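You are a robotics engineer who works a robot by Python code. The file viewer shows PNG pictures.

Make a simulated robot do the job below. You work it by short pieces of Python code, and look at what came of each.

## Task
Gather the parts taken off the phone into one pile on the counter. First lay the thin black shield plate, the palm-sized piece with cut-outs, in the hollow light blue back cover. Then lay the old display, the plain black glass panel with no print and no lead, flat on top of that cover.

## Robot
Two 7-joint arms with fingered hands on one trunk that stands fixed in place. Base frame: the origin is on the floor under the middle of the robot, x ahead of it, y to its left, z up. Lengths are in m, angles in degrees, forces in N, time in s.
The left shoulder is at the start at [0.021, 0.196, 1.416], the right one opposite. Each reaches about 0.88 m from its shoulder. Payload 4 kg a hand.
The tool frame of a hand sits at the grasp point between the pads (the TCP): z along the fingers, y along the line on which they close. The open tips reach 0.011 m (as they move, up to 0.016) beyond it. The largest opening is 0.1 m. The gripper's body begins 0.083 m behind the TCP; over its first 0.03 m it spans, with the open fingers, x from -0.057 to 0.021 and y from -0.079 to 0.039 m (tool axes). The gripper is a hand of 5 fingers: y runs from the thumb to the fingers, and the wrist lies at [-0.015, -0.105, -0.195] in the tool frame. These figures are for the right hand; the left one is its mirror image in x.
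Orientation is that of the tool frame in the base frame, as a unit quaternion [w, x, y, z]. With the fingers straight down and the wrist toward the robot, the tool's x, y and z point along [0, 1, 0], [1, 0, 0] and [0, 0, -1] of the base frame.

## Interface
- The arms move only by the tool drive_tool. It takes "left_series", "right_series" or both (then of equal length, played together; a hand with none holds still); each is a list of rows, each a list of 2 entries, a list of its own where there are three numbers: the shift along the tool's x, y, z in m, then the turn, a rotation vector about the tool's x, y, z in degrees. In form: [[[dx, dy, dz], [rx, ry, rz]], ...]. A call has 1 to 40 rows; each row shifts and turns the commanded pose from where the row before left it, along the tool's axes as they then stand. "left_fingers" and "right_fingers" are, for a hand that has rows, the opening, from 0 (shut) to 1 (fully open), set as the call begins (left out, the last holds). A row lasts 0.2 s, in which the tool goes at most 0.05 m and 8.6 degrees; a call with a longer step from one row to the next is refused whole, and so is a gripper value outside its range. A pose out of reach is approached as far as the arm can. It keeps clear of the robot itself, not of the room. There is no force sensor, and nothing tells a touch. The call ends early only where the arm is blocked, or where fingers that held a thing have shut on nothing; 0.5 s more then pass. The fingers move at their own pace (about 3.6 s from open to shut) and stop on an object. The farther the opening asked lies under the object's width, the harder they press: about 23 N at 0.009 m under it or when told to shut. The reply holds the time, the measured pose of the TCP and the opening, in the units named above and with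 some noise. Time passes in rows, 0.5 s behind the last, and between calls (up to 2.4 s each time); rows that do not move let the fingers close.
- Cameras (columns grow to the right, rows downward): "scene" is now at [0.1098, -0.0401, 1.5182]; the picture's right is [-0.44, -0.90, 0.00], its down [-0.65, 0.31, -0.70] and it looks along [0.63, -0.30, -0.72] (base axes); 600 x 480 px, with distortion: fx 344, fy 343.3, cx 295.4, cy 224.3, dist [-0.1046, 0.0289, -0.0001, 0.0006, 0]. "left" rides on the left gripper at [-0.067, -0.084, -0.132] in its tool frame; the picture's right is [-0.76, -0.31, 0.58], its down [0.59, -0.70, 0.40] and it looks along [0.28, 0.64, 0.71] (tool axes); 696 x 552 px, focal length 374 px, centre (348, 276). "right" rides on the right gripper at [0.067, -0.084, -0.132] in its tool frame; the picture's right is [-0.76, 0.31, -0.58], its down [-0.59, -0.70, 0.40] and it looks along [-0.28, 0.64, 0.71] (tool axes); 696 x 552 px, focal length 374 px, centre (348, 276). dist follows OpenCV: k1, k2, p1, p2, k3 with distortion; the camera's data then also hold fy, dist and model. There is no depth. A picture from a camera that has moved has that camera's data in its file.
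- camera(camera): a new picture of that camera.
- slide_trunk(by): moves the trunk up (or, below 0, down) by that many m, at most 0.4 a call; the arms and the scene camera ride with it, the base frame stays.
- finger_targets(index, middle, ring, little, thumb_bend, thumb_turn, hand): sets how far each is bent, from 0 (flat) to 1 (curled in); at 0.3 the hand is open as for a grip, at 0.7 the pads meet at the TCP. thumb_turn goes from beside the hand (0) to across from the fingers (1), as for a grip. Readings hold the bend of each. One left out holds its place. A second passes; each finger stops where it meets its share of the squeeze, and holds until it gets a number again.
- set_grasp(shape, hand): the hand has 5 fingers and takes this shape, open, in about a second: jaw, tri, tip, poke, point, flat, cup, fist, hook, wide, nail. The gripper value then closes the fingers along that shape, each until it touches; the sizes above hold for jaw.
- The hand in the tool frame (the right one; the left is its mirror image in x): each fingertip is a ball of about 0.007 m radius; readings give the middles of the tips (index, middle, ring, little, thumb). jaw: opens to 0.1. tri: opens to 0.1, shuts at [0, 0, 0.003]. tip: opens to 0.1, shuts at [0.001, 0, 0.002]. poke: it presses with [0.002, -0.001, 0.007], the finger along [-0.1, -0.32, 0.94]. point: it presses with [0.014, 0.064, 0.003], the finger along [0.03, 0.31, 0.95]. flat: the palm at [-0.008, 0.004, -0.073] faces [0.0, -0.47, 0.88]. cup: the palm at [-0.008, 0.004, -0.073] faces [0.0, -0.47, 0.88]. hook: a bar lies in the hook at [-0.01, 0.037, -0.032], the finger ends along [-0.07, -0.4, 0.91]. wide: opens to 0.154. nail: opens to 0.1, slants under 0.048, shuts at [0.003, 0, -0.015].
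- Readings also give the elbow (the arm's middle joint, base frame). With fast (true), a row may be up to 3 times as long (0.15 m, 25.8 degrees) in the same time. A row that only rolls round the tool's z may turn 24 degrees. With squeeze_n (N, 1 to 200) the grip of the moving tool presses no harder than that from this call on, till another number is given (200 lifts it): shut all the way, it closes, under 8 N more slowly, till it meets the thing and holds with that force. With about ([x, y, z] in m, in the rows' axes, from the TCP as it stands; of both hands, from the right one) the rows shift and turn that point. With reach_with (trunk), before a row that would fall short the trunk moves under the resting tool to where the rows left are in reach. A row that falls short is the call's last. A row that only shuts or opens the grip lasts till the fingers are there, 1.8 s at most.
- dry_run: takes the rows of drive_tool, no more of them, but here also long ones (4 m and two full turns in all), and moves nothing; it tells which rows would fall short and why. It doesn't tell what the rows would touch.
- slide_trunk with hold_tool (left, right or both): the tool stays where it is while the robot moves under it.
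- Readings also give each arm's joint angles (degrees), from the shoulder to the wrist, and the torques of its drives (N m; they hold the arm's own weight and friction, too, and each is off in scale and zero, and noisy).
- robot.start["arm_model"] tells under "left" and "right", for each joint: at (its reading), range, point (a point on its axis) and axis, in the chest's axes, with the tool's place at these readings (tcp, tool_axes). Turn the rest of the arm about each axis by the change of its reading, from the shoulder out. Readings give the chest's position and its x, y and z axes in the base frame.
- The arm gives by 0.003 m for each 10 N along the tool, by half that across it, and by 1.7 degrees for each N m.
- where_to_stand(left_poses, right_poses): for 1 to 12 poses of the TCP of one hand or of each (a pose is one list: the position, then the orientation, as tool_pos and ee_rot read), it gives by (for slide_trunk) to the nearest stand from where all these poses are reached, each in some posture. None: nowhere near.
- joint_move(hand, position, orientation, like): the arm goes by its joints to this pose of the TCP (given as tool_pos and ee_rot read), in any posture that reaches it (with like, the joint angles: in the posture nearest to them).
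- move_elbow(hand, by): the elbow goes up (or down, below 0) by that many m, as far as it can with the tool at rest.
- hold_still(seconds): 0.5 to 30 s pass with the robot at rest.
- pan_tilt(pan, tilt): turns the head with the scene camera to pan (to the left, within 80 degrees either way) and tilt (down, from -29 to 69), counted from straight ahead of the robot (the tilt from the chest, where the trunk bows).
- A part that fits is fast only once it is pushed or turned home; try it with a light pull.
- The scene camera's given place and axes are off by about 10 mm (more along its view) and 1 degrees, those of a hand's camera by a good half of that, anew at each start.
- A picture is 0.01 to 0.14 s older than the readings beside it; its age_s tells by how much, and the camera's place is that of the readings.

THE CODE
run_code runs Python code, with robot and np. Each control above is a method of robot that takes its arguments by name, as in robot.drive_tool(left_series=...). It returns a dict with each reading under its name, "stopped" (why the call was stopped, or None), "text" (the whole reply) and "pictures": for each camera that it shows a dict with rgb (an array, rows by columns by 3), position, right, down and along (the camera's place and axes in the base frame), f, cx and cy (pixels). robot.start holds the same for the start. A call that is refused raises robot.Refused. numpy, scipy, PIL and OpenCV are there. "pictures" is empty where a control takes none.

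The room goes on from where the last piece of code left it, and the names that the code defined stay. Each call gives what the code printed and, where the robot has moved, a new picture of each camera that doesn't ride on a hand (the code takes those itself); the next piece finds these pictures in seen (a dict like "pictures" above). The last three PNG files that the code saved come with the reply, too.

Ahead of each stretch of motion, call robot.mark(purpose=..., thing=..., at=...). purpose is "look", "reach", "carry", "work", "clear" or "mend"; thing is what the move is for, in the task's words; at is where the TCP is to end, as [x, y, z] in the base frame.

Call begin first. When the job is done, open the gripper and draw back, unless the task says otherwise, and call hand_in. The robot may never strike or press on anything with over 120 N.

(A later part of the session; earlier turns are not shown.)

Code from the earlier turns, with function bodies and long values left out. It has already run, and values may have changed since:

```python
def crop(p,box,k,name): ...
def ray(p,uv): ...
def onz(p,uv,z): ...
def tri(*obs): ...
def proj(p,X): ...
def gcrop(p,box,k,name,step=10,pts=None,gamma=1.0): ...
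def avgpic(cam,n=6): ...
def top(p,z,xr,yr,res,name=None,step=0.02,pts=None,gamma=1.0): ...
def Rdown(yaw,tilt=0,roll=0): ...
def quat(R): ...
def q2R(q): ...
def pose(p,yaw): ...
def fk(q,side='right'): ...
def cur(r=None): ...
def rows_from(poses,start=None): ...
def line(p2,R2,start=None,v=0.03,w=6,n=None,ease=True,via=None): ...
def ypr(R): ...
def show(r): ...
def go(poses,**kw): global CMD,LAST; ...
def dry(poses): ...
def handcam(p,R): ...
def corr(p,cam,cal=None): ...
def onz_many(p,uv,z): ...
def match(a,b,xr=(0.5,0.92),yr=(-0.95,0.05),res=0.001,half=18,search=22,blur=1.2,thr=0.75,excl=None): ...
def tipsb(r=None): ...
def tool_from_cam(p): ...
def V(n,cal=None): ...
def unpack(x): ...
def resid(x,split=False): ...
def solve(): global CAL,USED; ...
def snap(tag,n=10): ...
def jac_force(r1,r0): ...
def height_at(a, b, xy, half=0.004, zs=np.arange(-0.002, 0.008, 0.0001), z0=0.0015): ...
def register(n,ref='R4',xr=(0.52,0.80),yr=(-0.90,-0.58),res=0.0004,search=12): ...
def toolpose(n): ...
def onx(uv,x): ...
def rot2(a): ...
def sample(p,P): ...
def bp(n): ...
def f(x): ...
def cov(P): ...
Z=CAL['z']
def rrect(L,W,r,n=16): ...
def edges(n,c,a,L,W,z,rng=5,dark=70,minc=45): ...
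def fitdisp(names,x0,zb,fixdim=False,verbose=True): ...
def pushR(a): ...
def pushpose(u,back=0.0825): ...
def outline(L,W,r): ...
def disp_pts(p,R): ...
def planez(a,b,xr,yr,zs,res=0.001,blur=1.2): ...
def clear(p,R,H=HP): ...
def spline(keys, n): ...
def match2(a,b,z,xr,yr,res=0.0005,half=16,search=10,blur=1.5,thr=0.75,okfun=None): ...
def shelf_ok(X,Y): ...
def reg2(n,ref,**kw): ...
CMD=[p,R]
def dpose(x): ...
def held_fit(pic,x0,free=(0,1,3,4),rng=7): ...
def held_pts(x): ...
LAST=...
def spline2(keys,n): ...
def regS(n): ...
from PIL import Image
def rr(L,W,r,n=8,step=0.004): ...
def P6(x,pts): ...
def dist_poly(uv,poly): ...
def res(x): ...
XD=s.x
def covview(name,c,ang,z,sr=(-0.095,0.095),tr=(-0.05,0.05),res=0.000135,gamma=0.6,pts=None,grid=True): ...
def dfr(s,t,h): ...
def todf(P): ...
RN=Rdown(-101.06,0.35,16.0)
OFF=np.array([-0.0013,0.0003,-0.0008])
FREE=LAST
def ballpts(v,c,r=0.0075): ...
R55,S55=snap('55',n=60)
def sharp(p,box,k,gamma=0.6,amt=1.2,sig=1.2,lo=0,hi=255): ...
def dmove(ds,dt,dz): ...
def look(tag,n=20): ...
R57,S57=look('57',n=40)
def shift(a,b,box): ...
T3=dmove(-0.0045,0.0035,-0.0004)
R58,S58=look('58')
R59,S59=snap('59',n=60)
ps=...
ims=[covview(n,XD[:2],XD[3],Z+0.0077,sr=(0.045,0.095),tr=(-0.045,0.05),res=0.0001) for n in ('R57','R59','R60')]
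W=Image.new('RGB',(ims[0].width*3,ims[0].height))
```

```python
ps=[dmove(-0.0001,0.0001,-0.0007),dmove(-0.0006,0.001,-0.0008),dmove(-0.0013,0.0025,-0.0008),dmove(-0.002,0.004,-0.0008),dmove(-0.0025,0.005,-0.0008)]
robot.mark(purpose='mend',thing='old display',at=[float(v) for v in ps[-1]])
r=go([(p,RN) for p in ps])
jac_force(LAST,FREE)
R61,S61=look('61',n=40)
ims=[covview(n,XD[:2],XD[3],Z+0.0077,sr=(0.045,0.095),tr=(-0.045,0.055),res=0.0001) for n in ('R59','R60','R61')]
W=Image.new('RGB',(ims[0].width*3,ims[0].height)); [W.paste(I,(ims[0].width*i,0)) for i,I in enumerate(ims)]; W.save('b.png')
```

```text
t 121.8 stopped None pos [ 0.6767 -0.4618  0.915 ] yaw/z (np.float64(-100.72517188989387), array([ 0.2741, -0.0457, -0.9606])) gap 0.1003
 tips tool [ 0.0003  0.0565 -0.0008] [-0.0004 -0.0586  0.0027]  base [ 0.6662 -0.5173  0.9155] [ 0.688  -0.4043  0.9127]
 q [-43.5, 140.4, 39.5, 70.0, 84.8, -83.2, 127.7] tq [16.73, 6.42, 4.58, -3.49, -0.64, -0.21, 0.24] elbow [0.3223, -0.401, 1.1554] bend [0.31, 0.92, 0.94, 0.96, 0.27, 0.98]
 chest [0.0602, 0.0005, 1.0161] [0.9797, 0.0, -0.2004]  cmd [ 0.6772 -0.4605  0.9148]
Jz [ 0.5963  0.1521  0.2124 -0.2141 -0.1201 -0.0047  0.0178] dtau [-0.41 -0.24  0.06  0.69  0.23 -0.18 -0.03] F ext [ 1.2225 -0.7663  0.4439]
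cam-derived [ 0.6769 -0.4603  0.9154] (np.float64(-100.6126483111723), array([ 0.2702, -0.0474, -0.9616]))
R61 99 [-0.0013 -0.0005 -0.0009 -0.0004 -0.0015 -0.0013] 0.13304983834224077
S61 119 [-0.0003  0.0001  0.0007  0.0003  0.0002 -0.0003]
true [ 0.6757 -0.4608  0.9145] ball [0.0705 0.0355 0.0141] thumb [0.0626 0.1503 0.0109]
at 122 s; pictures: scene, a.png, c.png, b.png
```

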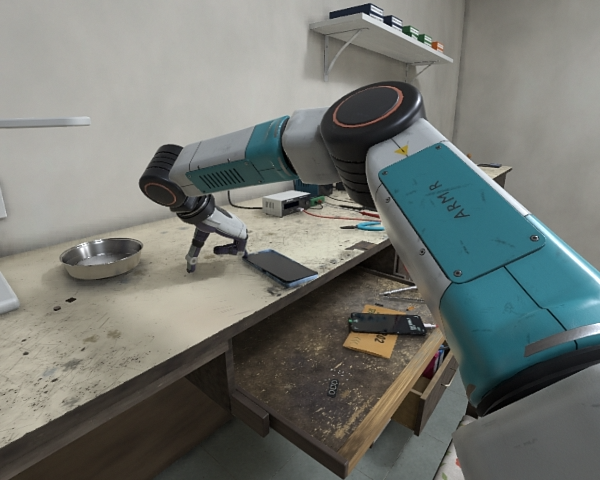

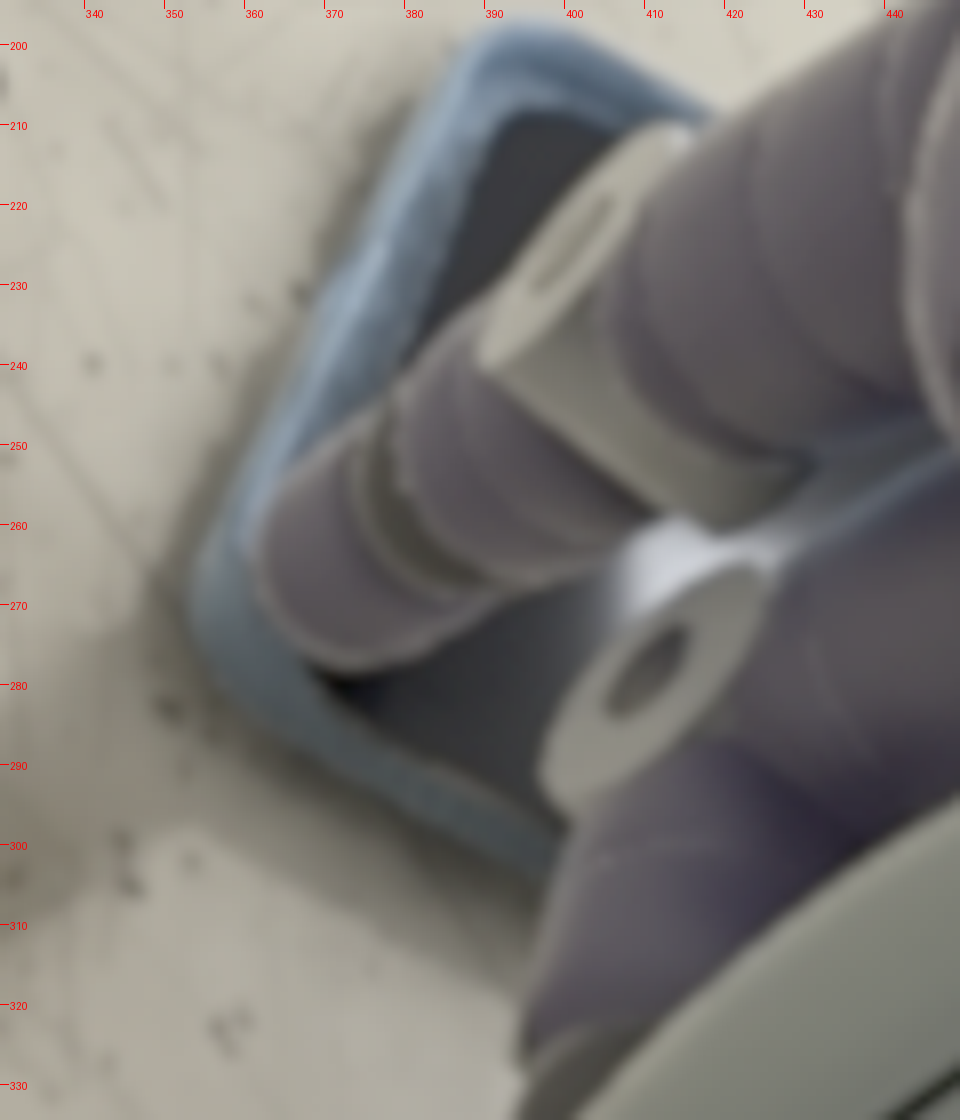

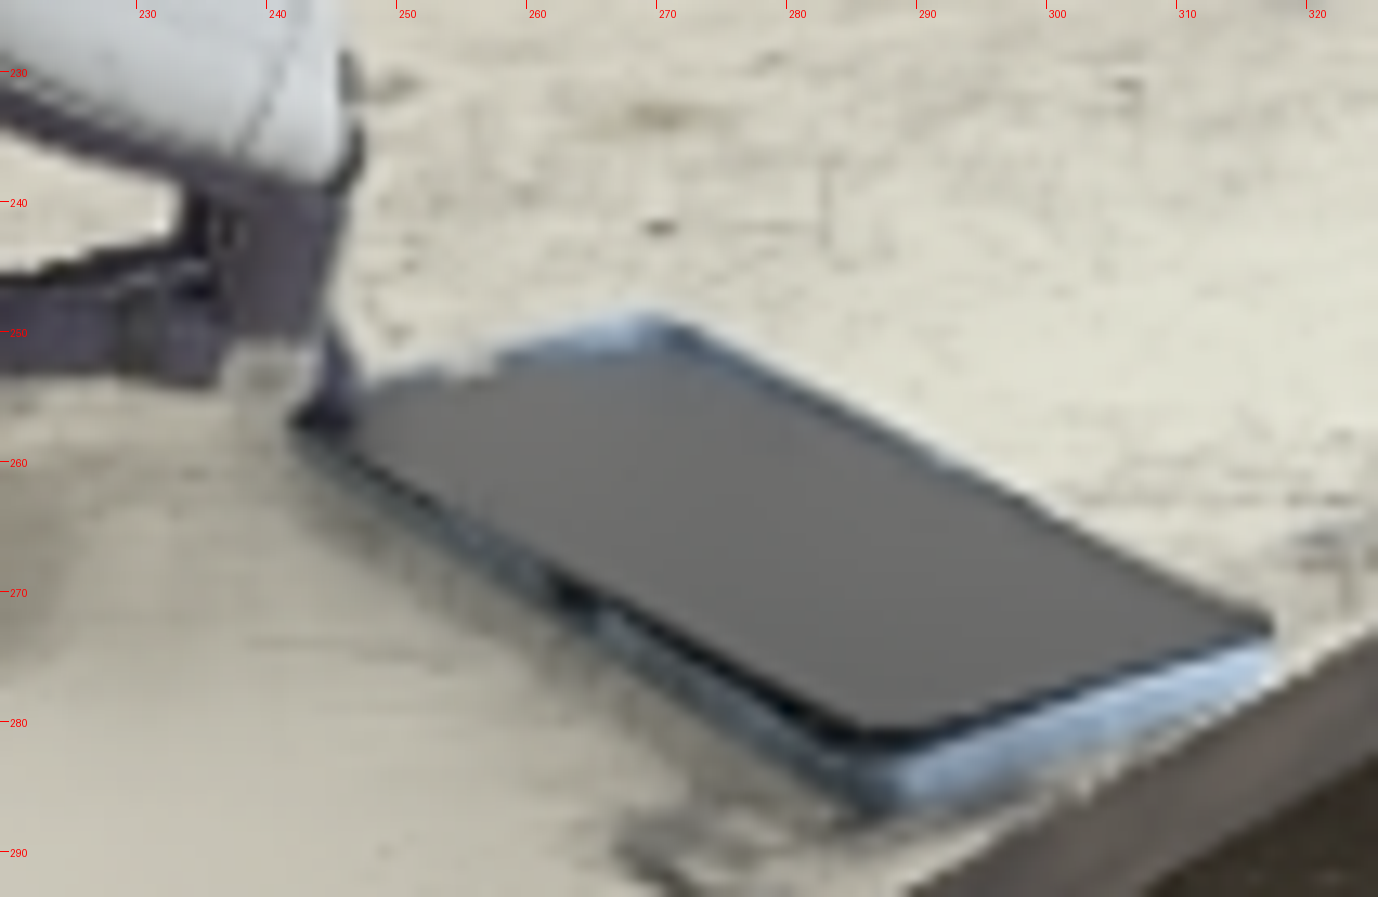

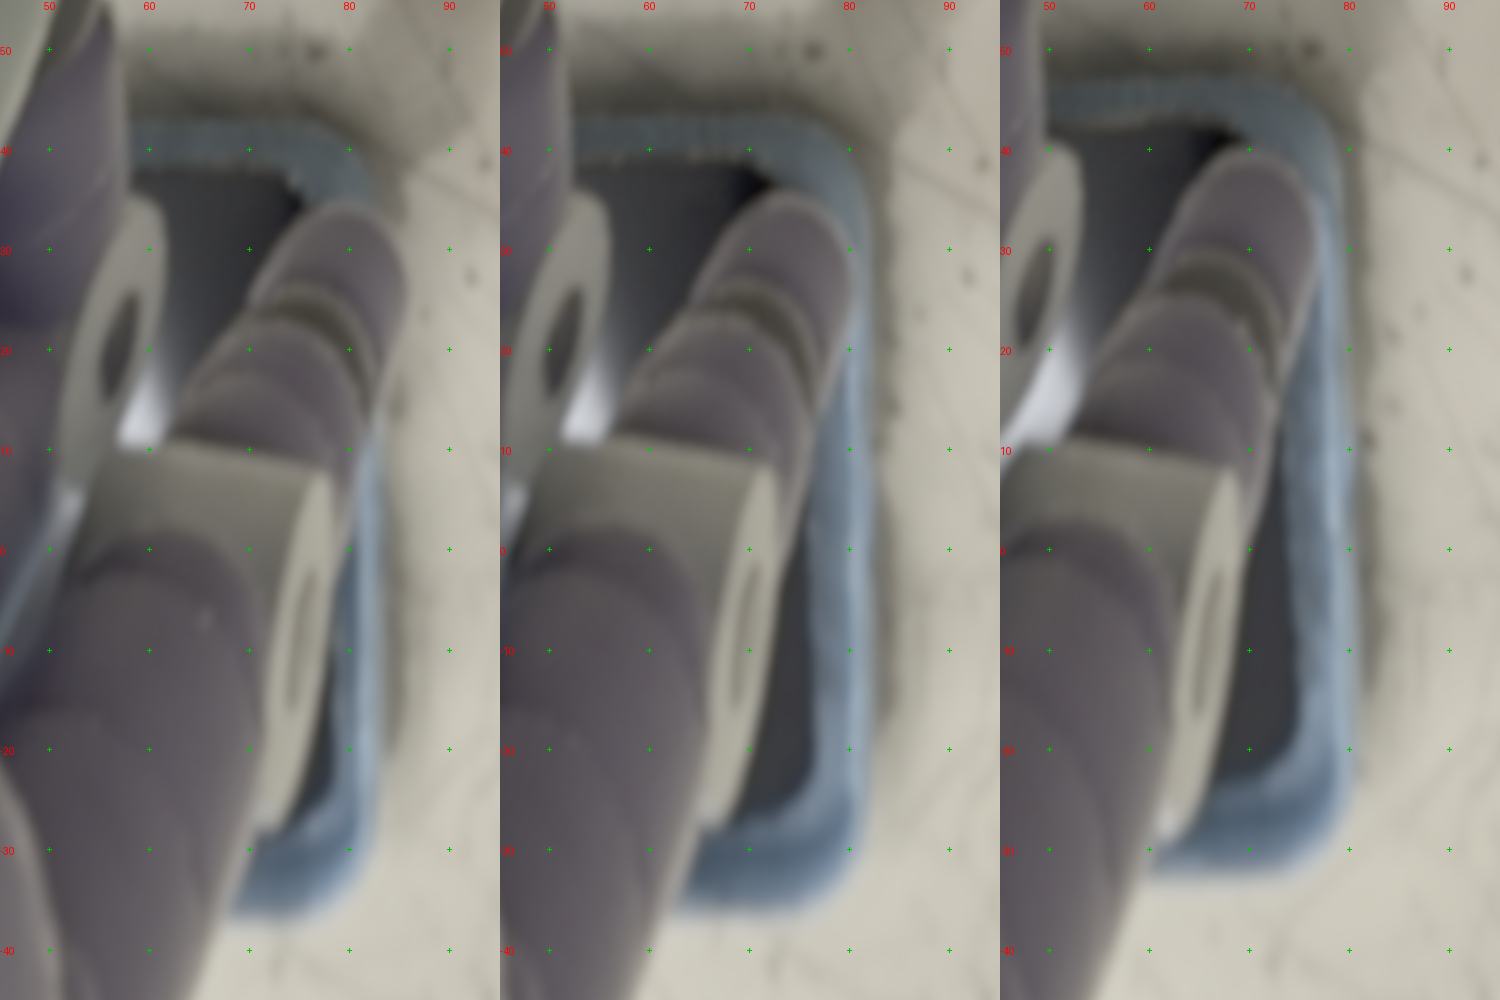

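```python
tip0=np.array([0.001,0.0556,-0.0005])
ball=dfr(-0.072,0.0385,0.0235)
TH2=ball-RN@tip0-OFF
a=CMD[0].copy()
P0,P1,P2,P3=a,a+[0,0,0.028],TH2+[0.004,0,0.016],TH2
ss=[0.5-0.5*np.cos(np.pi*k/11) for k in range(1,12)]
posesM=[((1-s)**3*P0+3*s*(1-s)**2*P1+3*s*s*(1-s)*P2+s**3*P3,RN) for s in ss]
print(np.round([todf(p+OFF+RN@tip0) for p,_ in posesM],4))
rows=rows_from(posesM) if False else None
dry(posesM)
```

```text
[[ 0.0707  0.037   0.015 ]
 [ 0.0684  0.037   0.0194]
 [ 0.0599  0.0372  0.0252]
 [ 0.0421  0.0375  0.0306]
 [ 0.0158  0.0379  0.0341]
 [-0.0141  0.0383  0.035 ]
 [-0.0408  0.0386  0.0335]
 [-0.0593  0.0387  0.0304]
 [-0.0687  0.0387  0.027 ]
 [-0.0716  0.0386  0.0245]
 [-0.072   0.0385  0.0235]]
every row is in reach
right fingertips at the last pose, as now bent (base frame): [[0.528, -0.479, 0.925], [0.524, -0.409, 0.953], [0.509, -0.401, 0.957], [0.498, -0.4, 0.961], [0.551, -0.367, 0.921]]
at 122 s; pictures: scene
```

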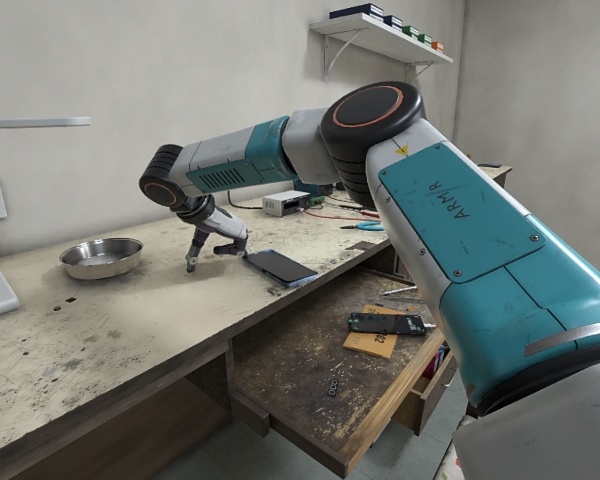

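```python
robot.mark(purpose='mend',thing='old display',at=[float(v) for v in TH2])
r=go(posesM)
FREE=LAST
R62,S62=look('62',n=40)
Image.fromarray((255*(np.clip(R62['rgb'],0,255)/255)**0.7).astype(np.uint8)).resize((1392,1104),Image.LANCZOS).save('a.png')
covview('R62',XD[:2],XD[3],Z+0.0077,sr=(-0.10,0.09),tr=(-0.05,0.055)).save('b.png')
gcrop(S62,(230,235,336,304),13,'c.png',gamma=0.7)
print(todf(np.array(V('R62')['position'])))
```

```text
t 124.2 stopped None pos [ 0.538  -0.4246  0.924 ] yaw/z (np.float64(-100.82413630939296), array([ 0.2723, -0.0439, -0.9612])) gap 0.1003
 tips tool [ 0.0003  0.0565 -0.0008] [-0.0004 -0.0586  0.0027]  base [ 0.5275 -0.4801  0.9244] [ 0.5494 -0.3671  0.9218]
 q [-23.8, 124.8, 34.7, 108.3, 80.1, -95.2, 144.5] tq [12.15, 9.4, 6.02, -3.16, -0.73, -0.45, 0.18] elbow [0.2226, -0.4679, 1.1695] bend [0.31, 0.92, 0.94, 0.96, 0.27, 0.98]
 chest [0.0599, 0.0004, 1.0169] [0.9799, 0.0, -0.1996]  cmd [ 0.5394 -0.4227  0.925 ]
cam-derived [ 0.537  -0.4243  0.9252] (np.float64(-100.69376374950136), array([ 0.2699, -0.0452, -0.9618]))
R62 79 [-0.0002  0.0008 -0.0007 -0.0021 -0.003  -0.0004] 0.15998744800721687
S62 134 [-0.0004  0.0002  0.0005  0.0003 -0.0003 -0.0003]
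true [ 0.5373 -0.4238  0.9246] ball [-0.0728  0.036   0.0241] thumb [-0.0806  0.1508  0.021 ]
[-0.0578  0.1696  0.1625]
at 124 s; pictures: scene, a.png, b.png, c.png
```

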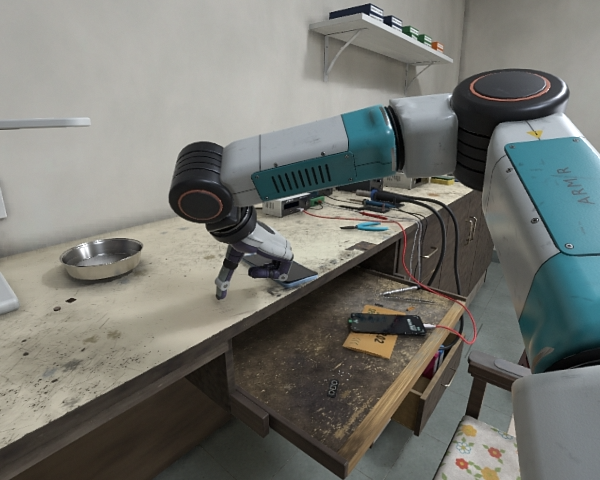

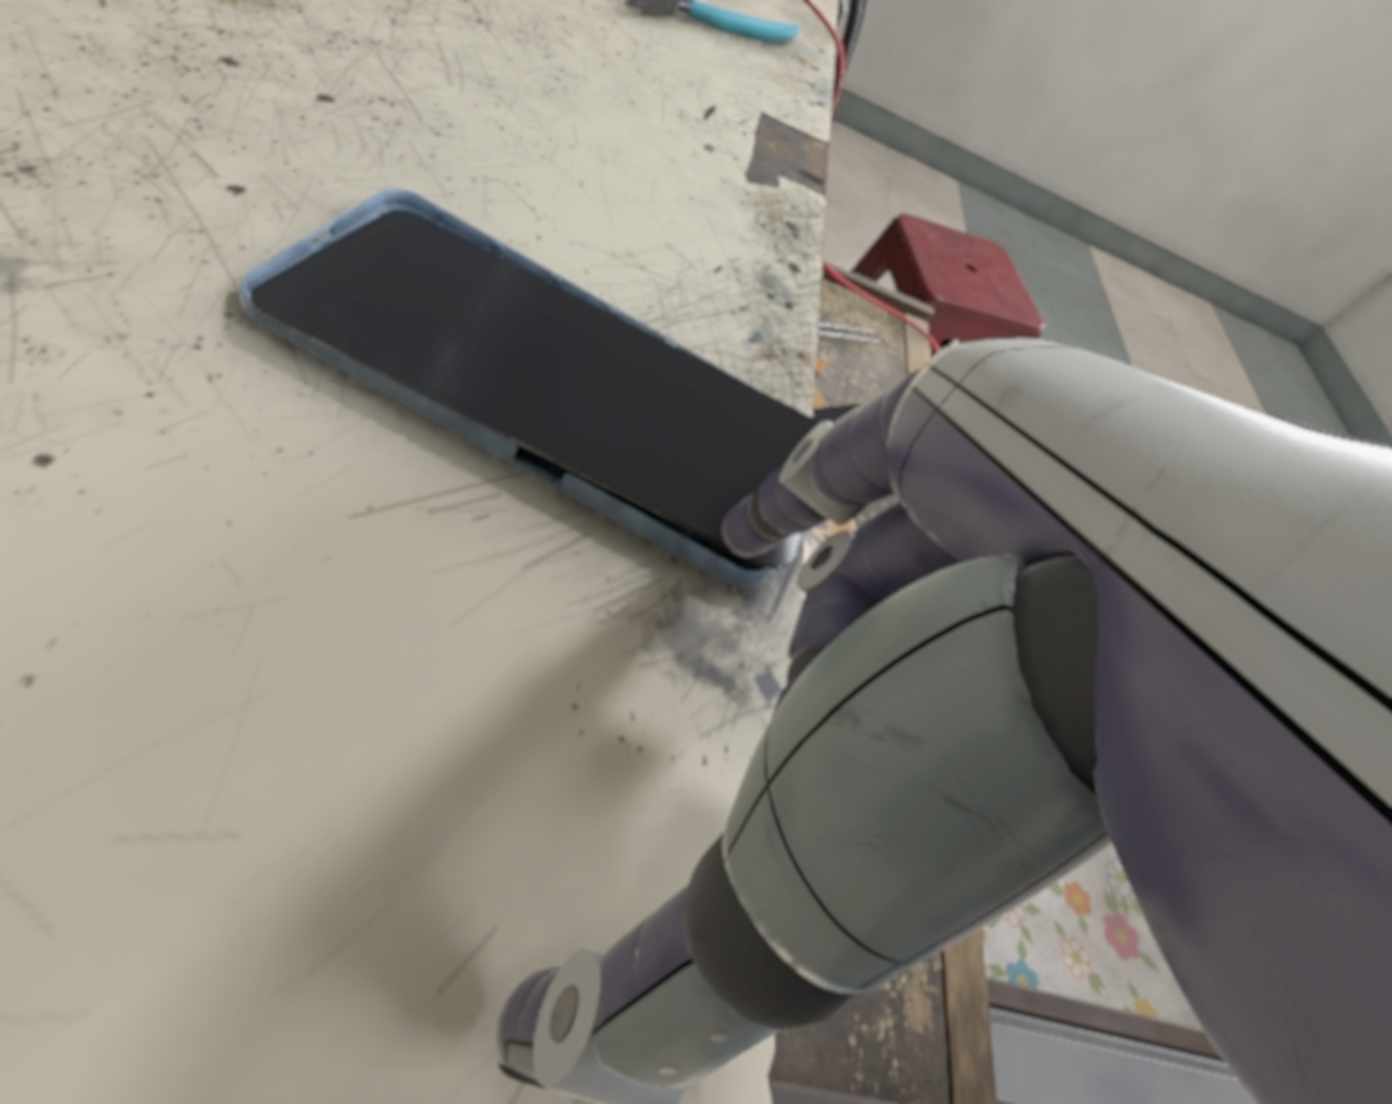

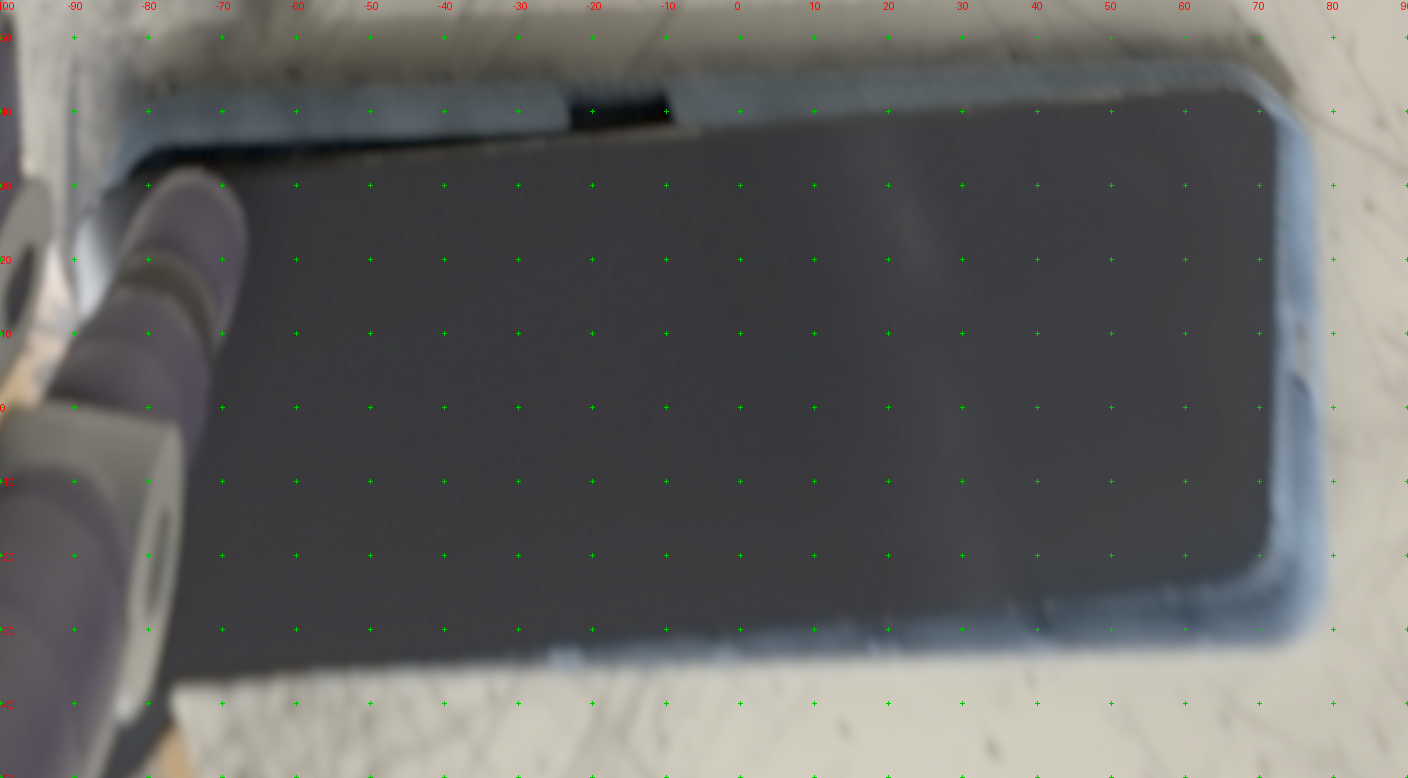

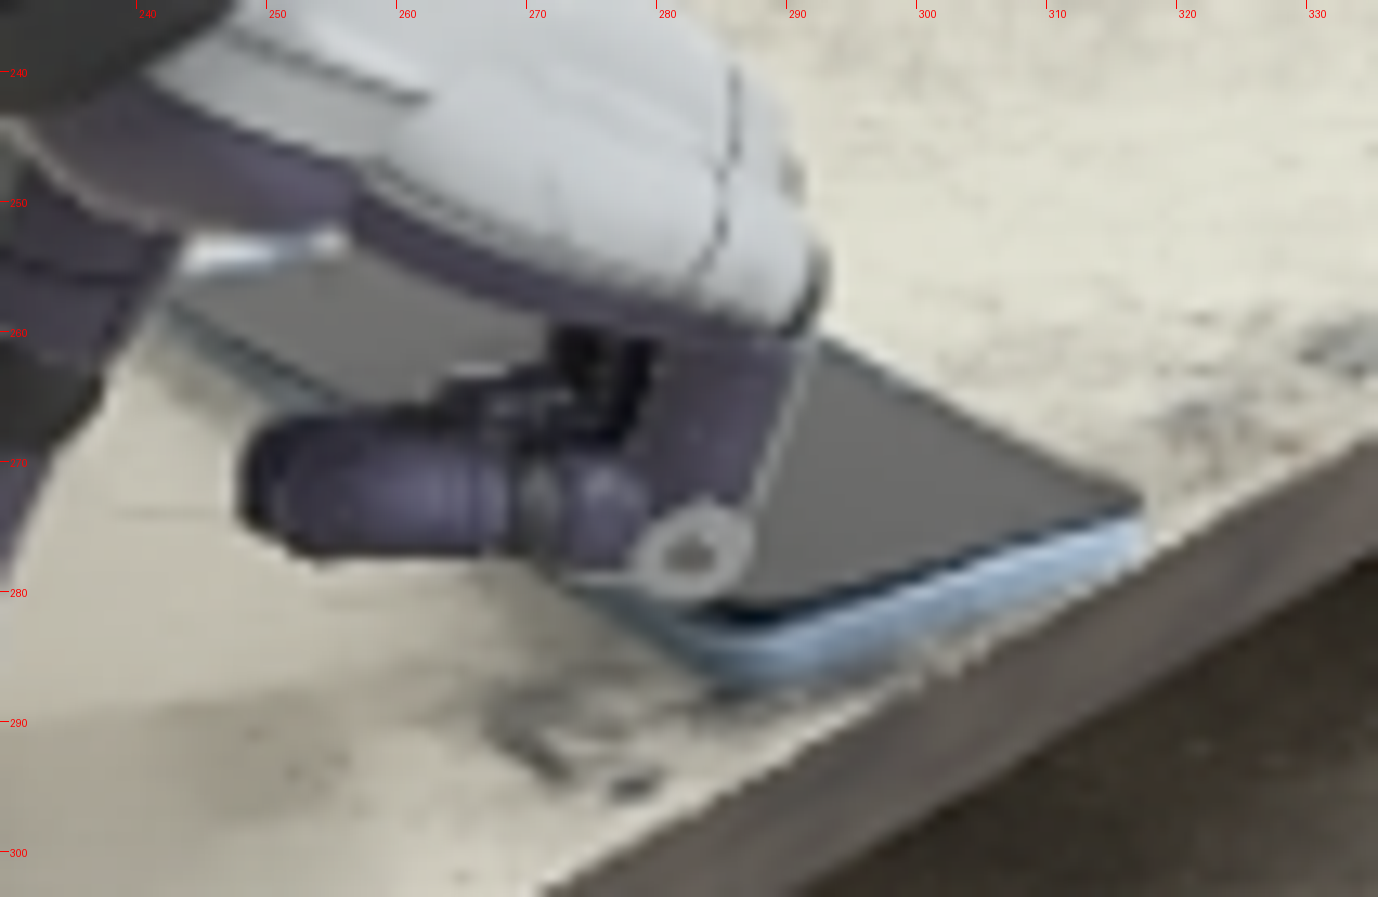

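```python
print('finger',shift(R55,R62,(368,252,392,269)),'knuckle',shift(R55,R62,(392,232,425,258)))
ps=[dmove(0.0003,0.0009,-0.001),dmove(0.0005,0.0018,-0.0032),dmove(0.0005,0.002,-0.0055),dmove(0.0005,0.002,-0.0075),dmove(0.0005,0.002,-0.0089),dmove(0.0005,0.002,-0.0095)]
robot.mark(purpose='mend',thing='old display',at=[float(v) for v in ps[-1]])
r=go([(p,RN) for p in ps])
jac_force(LAST,FREE)
def look2(tag):
    Rr,Ss=look(tag,n=40)
    gcrop(Rr,(100,80,440,320),4,'a.png',gamma=0.6)
    covview('R'+tag,XD[:2],XD[3],Z+0.0077,sr=(-0.10,0.09),tr=(-0.05,0.055)).save('b.png')
    gcrop(Ss,(230,235,336,304),13,'c.png',gamma=0.7)
    try: print('finger',shift(R62,Rr,(368,252,392,269)),'knuckle',shift(R62,Rr,(392,232,425,258)))
    except Exception as e: print(e)
    return Rr,Ss
R63,S63=look2('63')
```

```text
Traceback (most recent call last):
  File "code98", line 1, in <module>
    print('finger',shift(R55,R62,(368,252,392,269)),'knuckle',shift(R55,R62,(392,232,425,258)))
                   ~~~~~^^^^^^^^^^^^^^^^^^^^^^^^^^^
  File "code91", line 5, in shift
    w=np.eye(2,3,dtype=np.float32); cc,w=cv2.findTransformECC(A,B,w,cv2.MOTION_TRANSLATION,(3,100,1e-6),None,1); return w[:,2],cc
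                                         ~~~~~~~~~~~~~~~~~~~~^^^^^^^^^^^^^^^^^^^^^^^^^^^^^^^^^^^^^^^^^^^^^^^^^^
cv2.error: OpenCV(4.12.0) /io/opencv/modules/video/src/ecc.cpp:589: error: (-7:Iterations do not converge) The algorithm stopped before its convergence. The correlation is going to be minimized. Images may be uncorrelated or non-overlapped in function 'findTransformECC'
at 124 s; pictures: none, as the robot has not moved
```

```python
def look2(tag):
    Rr,Ss=look(tag,n=40)
    gcrop(Rr,(100,80,440,320),4,'a.png',gamma=0.6)
    covview('R'+tag,XD[:2],XD[3],Z+0.0077,sr=(-0.10,0.09),tr=(-0.05,0.055)).save('b.png')
    gcrop(Ss,(230,235,336,304),13,'c.png',gamma=0.7)
    try: print('finger',shift(R62,Rr,(368,252,392,269)),'knuckle',shift(R62,Rr,(392,232,425,258)))
    except Exception as e: print('no match')
    return Rr,Ss
ps=[dmove(0.0003,0.0009,-0.001),dmove(0.0005,0.0018,-0.0032),dmove(0.0005,0.002,-0.0055),dmove(0.0005,0.002,-0.0075),dmove(0.0005,0.002,-0.0089),dmove(0.0005,0.002,-0.0095)]
robot.mark(purpose='mend',thing='old display',at=[float(v) for v in ps[-1]])
r=go([(p,RN) for p in ps])
jac_force(LAST,FREE)
R63,S63=look2('63')
```

```text
t 125.9 stopped None pos [ 0.5398 -0.4228  0.9151] yaw/z (np.float64(-100.82610357462043), array([ 0.2704, -0.0437, -0.9618])) gap 0.1003
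 tips tool [ 0.0003  0.0565 -0.0008] [-0.0004 -0.0586  0.0027]  base [ 0.5293 -0.4783  0.9155] [ 0.5512 -0.3653  0.9129]
 q [-25.1, 125.2, 34.5, 108.4, 79.8, -94.3, 145.6] tq [11.61, 9.81, 5.91, -3.08, -0.84, -0.34, 0.18] elbow [0.2285, -0.4681, 1.1704] bend [0.31, 0.92, 0.94, 0.96, 0.27, 0.98]
 chest [0.0599, 0.0005, 1.0169] [0.9799, 0.0, -0.1996]  cmd [ 0.5404 -0.4208  0.9155]
Jz [ 0.4601  0.1816  0.2982 -0.1514 -0.1167 -0.0421  0.0178] dtau [-0.54  0.41 -0.11  0.08 -0.11  0.11  0.  ] F ext [-0.8218  0.2621  0.6417]
cam-derived [ 0.5392 -0.4218  0.9156] (np.float64(-100.81526929817385), array([ 0.2699, -0.0469, -0.9618]))
R63 63 [-0.0005  0.0006 -0.0004 -0.0004 -0.0014  0.0014] 0.1262141782524744
S63 143 [-0.0002  0.0002  0.0004  0.0001 -0.0004 -0.0005]
true [ 0.5389 -0.4214  0.9151] ball [-0.0718  0.0388  0.0146] thumb [-0.0796  0.1536  0.0116]
finger (array([-0.0707, -0.0694], dtype=float32), 0.971567012004796) knuckle (array([0.1135, 0.0628], dtype=float32), 0.9953513744151667)
at 126 s; pictures: scene, a.png, b.png, c.png
```

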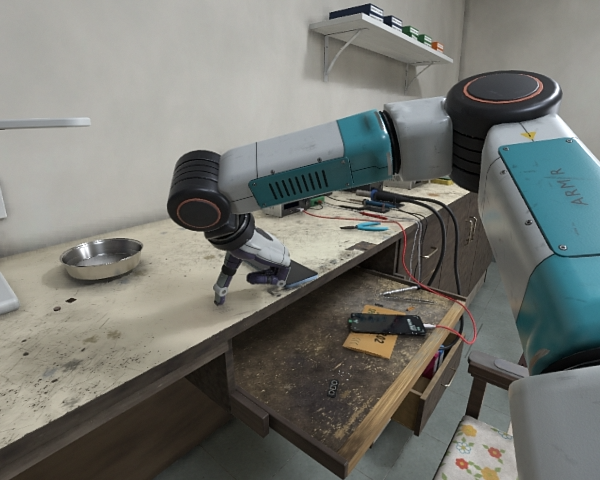

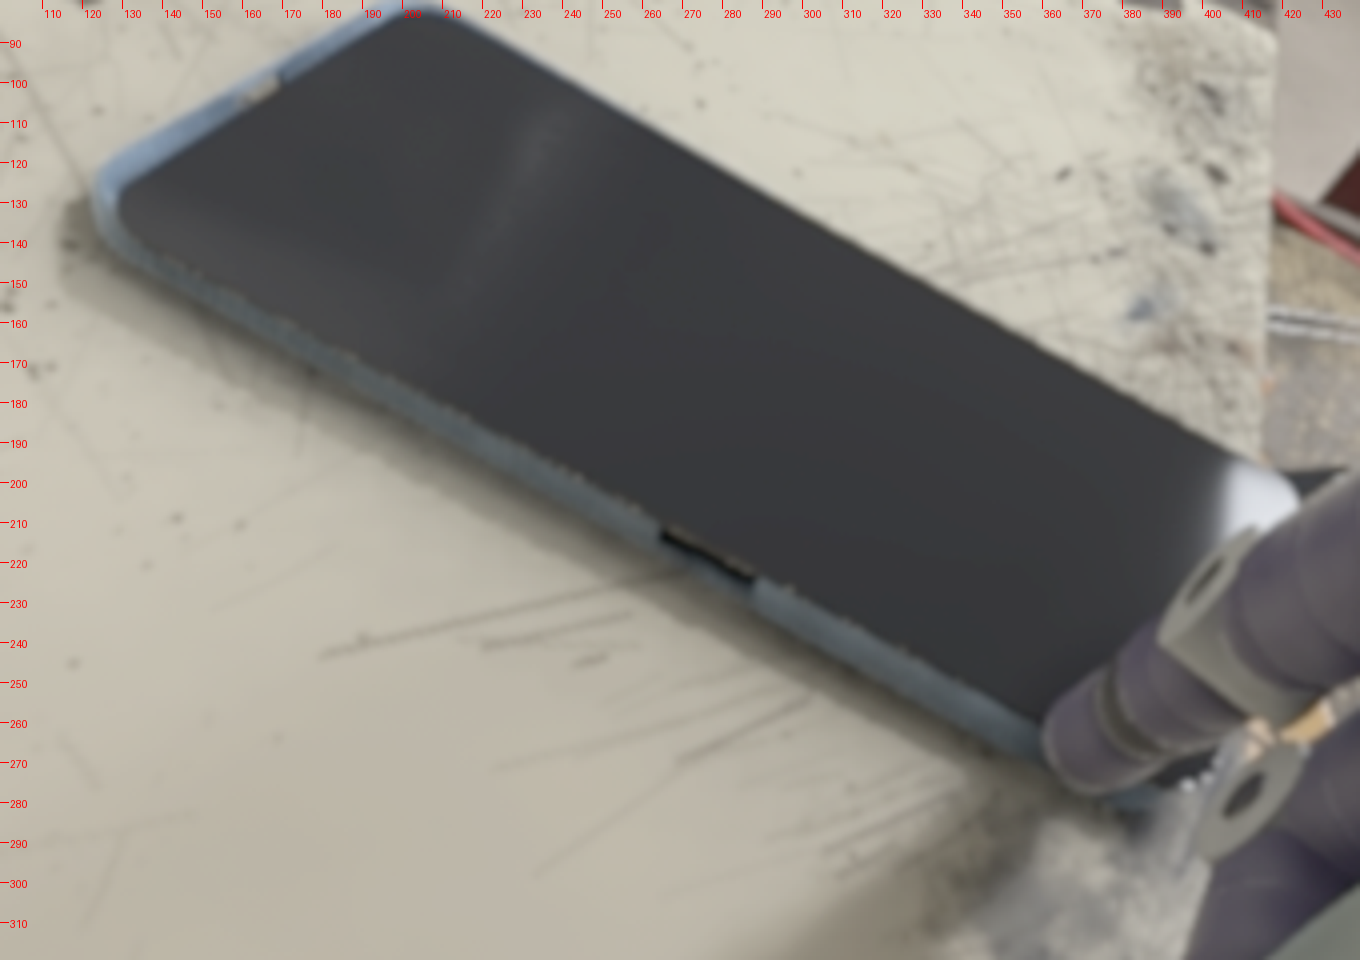

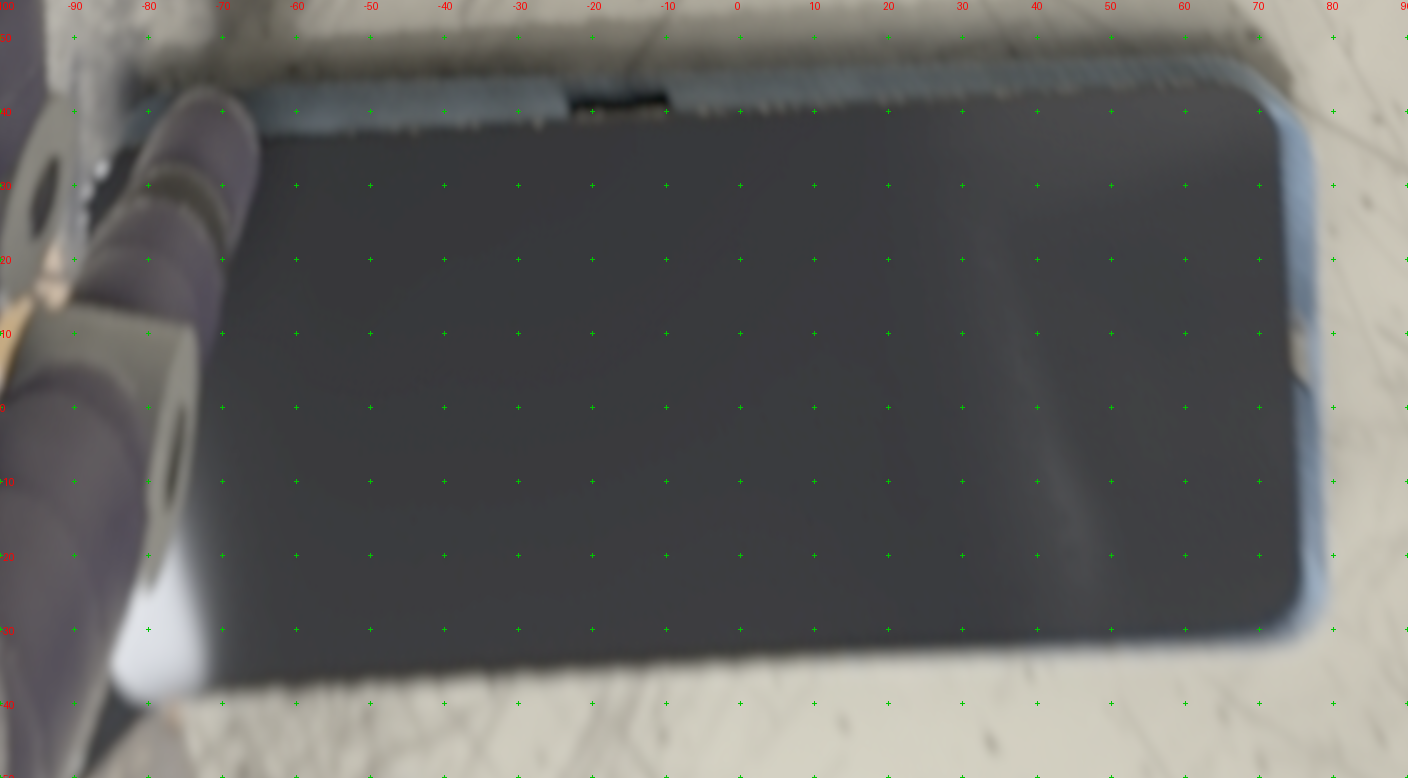

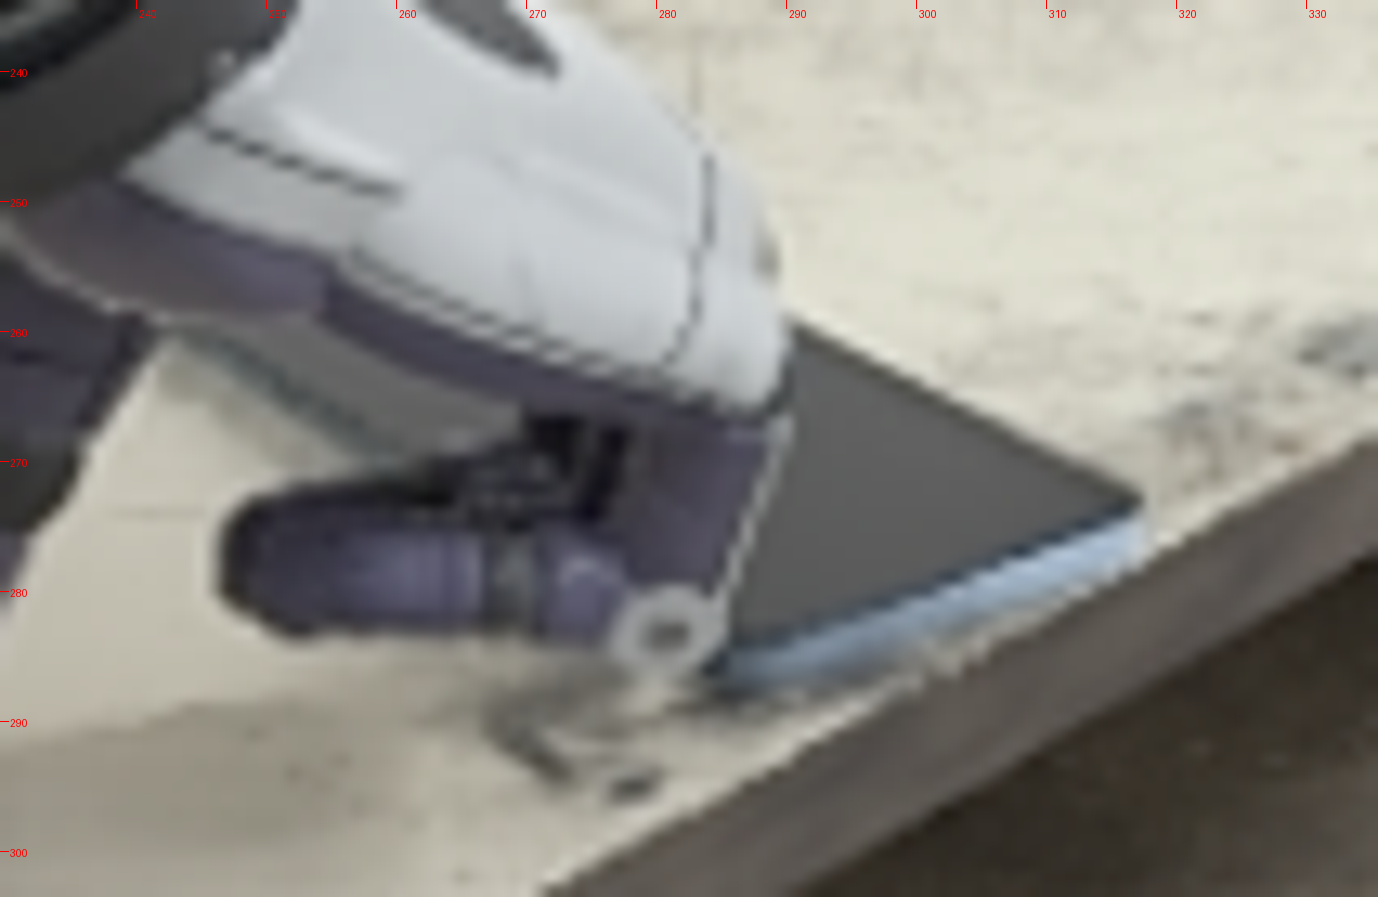

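```python
ps=[dmove(0,-0.0004,-0.0003),dmove(0,-0.0016,-0.0004),dmove(0.0001,-0.0032,-0.0004),dmove(0.0002,-0.0047,-0.0004),dmove(0.0002,-0.0055,-0.0004)]
robot.mark(purpose='mend',thing='old display',at=[float(v) for v in ps[-1]])
r=go([(p,RN) for p in ps])
jac_force(LAST,FREE)
R64,S64=look2('64')
```

```text
t 127.3 stopped None pos [ 0.538  -0.4286  0.9139] yaw/z (np.float64(-100.82610357462043), array([ 0.2704, -0.0437, -0.9618])) gap 0.1003
 tips tool [ 0.0003  0.0565 -0.0008] [-0.0004 -0.0586  0.0027]  base [ 0.5275 -0.4841  0.9143] [ 0.5494 -0.3711  0.9117]
 q [-24.6, 124.4, 34.0, 108.4, 79.2, -94.2, 145.0] tq [12.24, 8.96, 5.78, -2.57, -0.81, -0.38, 0.26] elbow [0.2212, -0.4714, 1.1646] bend [0.31, 0.92, 0.94, 0.96, 0.27, 0.98]
 chest [0.0599, 0.0005, 1.0169] [0.9799, 0.0, -0.1996]  cmd [ 0.5392 -0.4262  0.9151]
Jz [ 0.4588  0.1875  0.3014 -0.1501 -0.1173 -0.0405  0.0178] dtau [ 0.09 -0.44 -0.24  0.59 -0.08  0.07  0.08] F ext [-0.3973  0.1708  0.5211]
cam-derived [ 0.5391 -0.4269  0.9153] (np.float64(-100.78667054269665), array([ 0.27  , -0.0469, -0.9617]))
R64 66 [-0.0018  0.0004 -0.0005 -0.0012 -0.0018  0.0013] 0.20489916251839058
S64 149 [-0.0003  0.0001  0.0006  0.0003 -0.0001 -0.0003]
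true [ 0.5376 -0.4267  0.9149] ball [-0.0717  0.0332  0.0144] thumb [-0.0795  0.1481  0.0113]
finger (array([-0.2093,  0.1768], dtype=float32), 0.9095192876783083) knuckle (array([0.0099, 0.1766], dtype=float32), 0.9891344821080761)
at 127 s; pictures: scene, a.png, b.png, c.png
```

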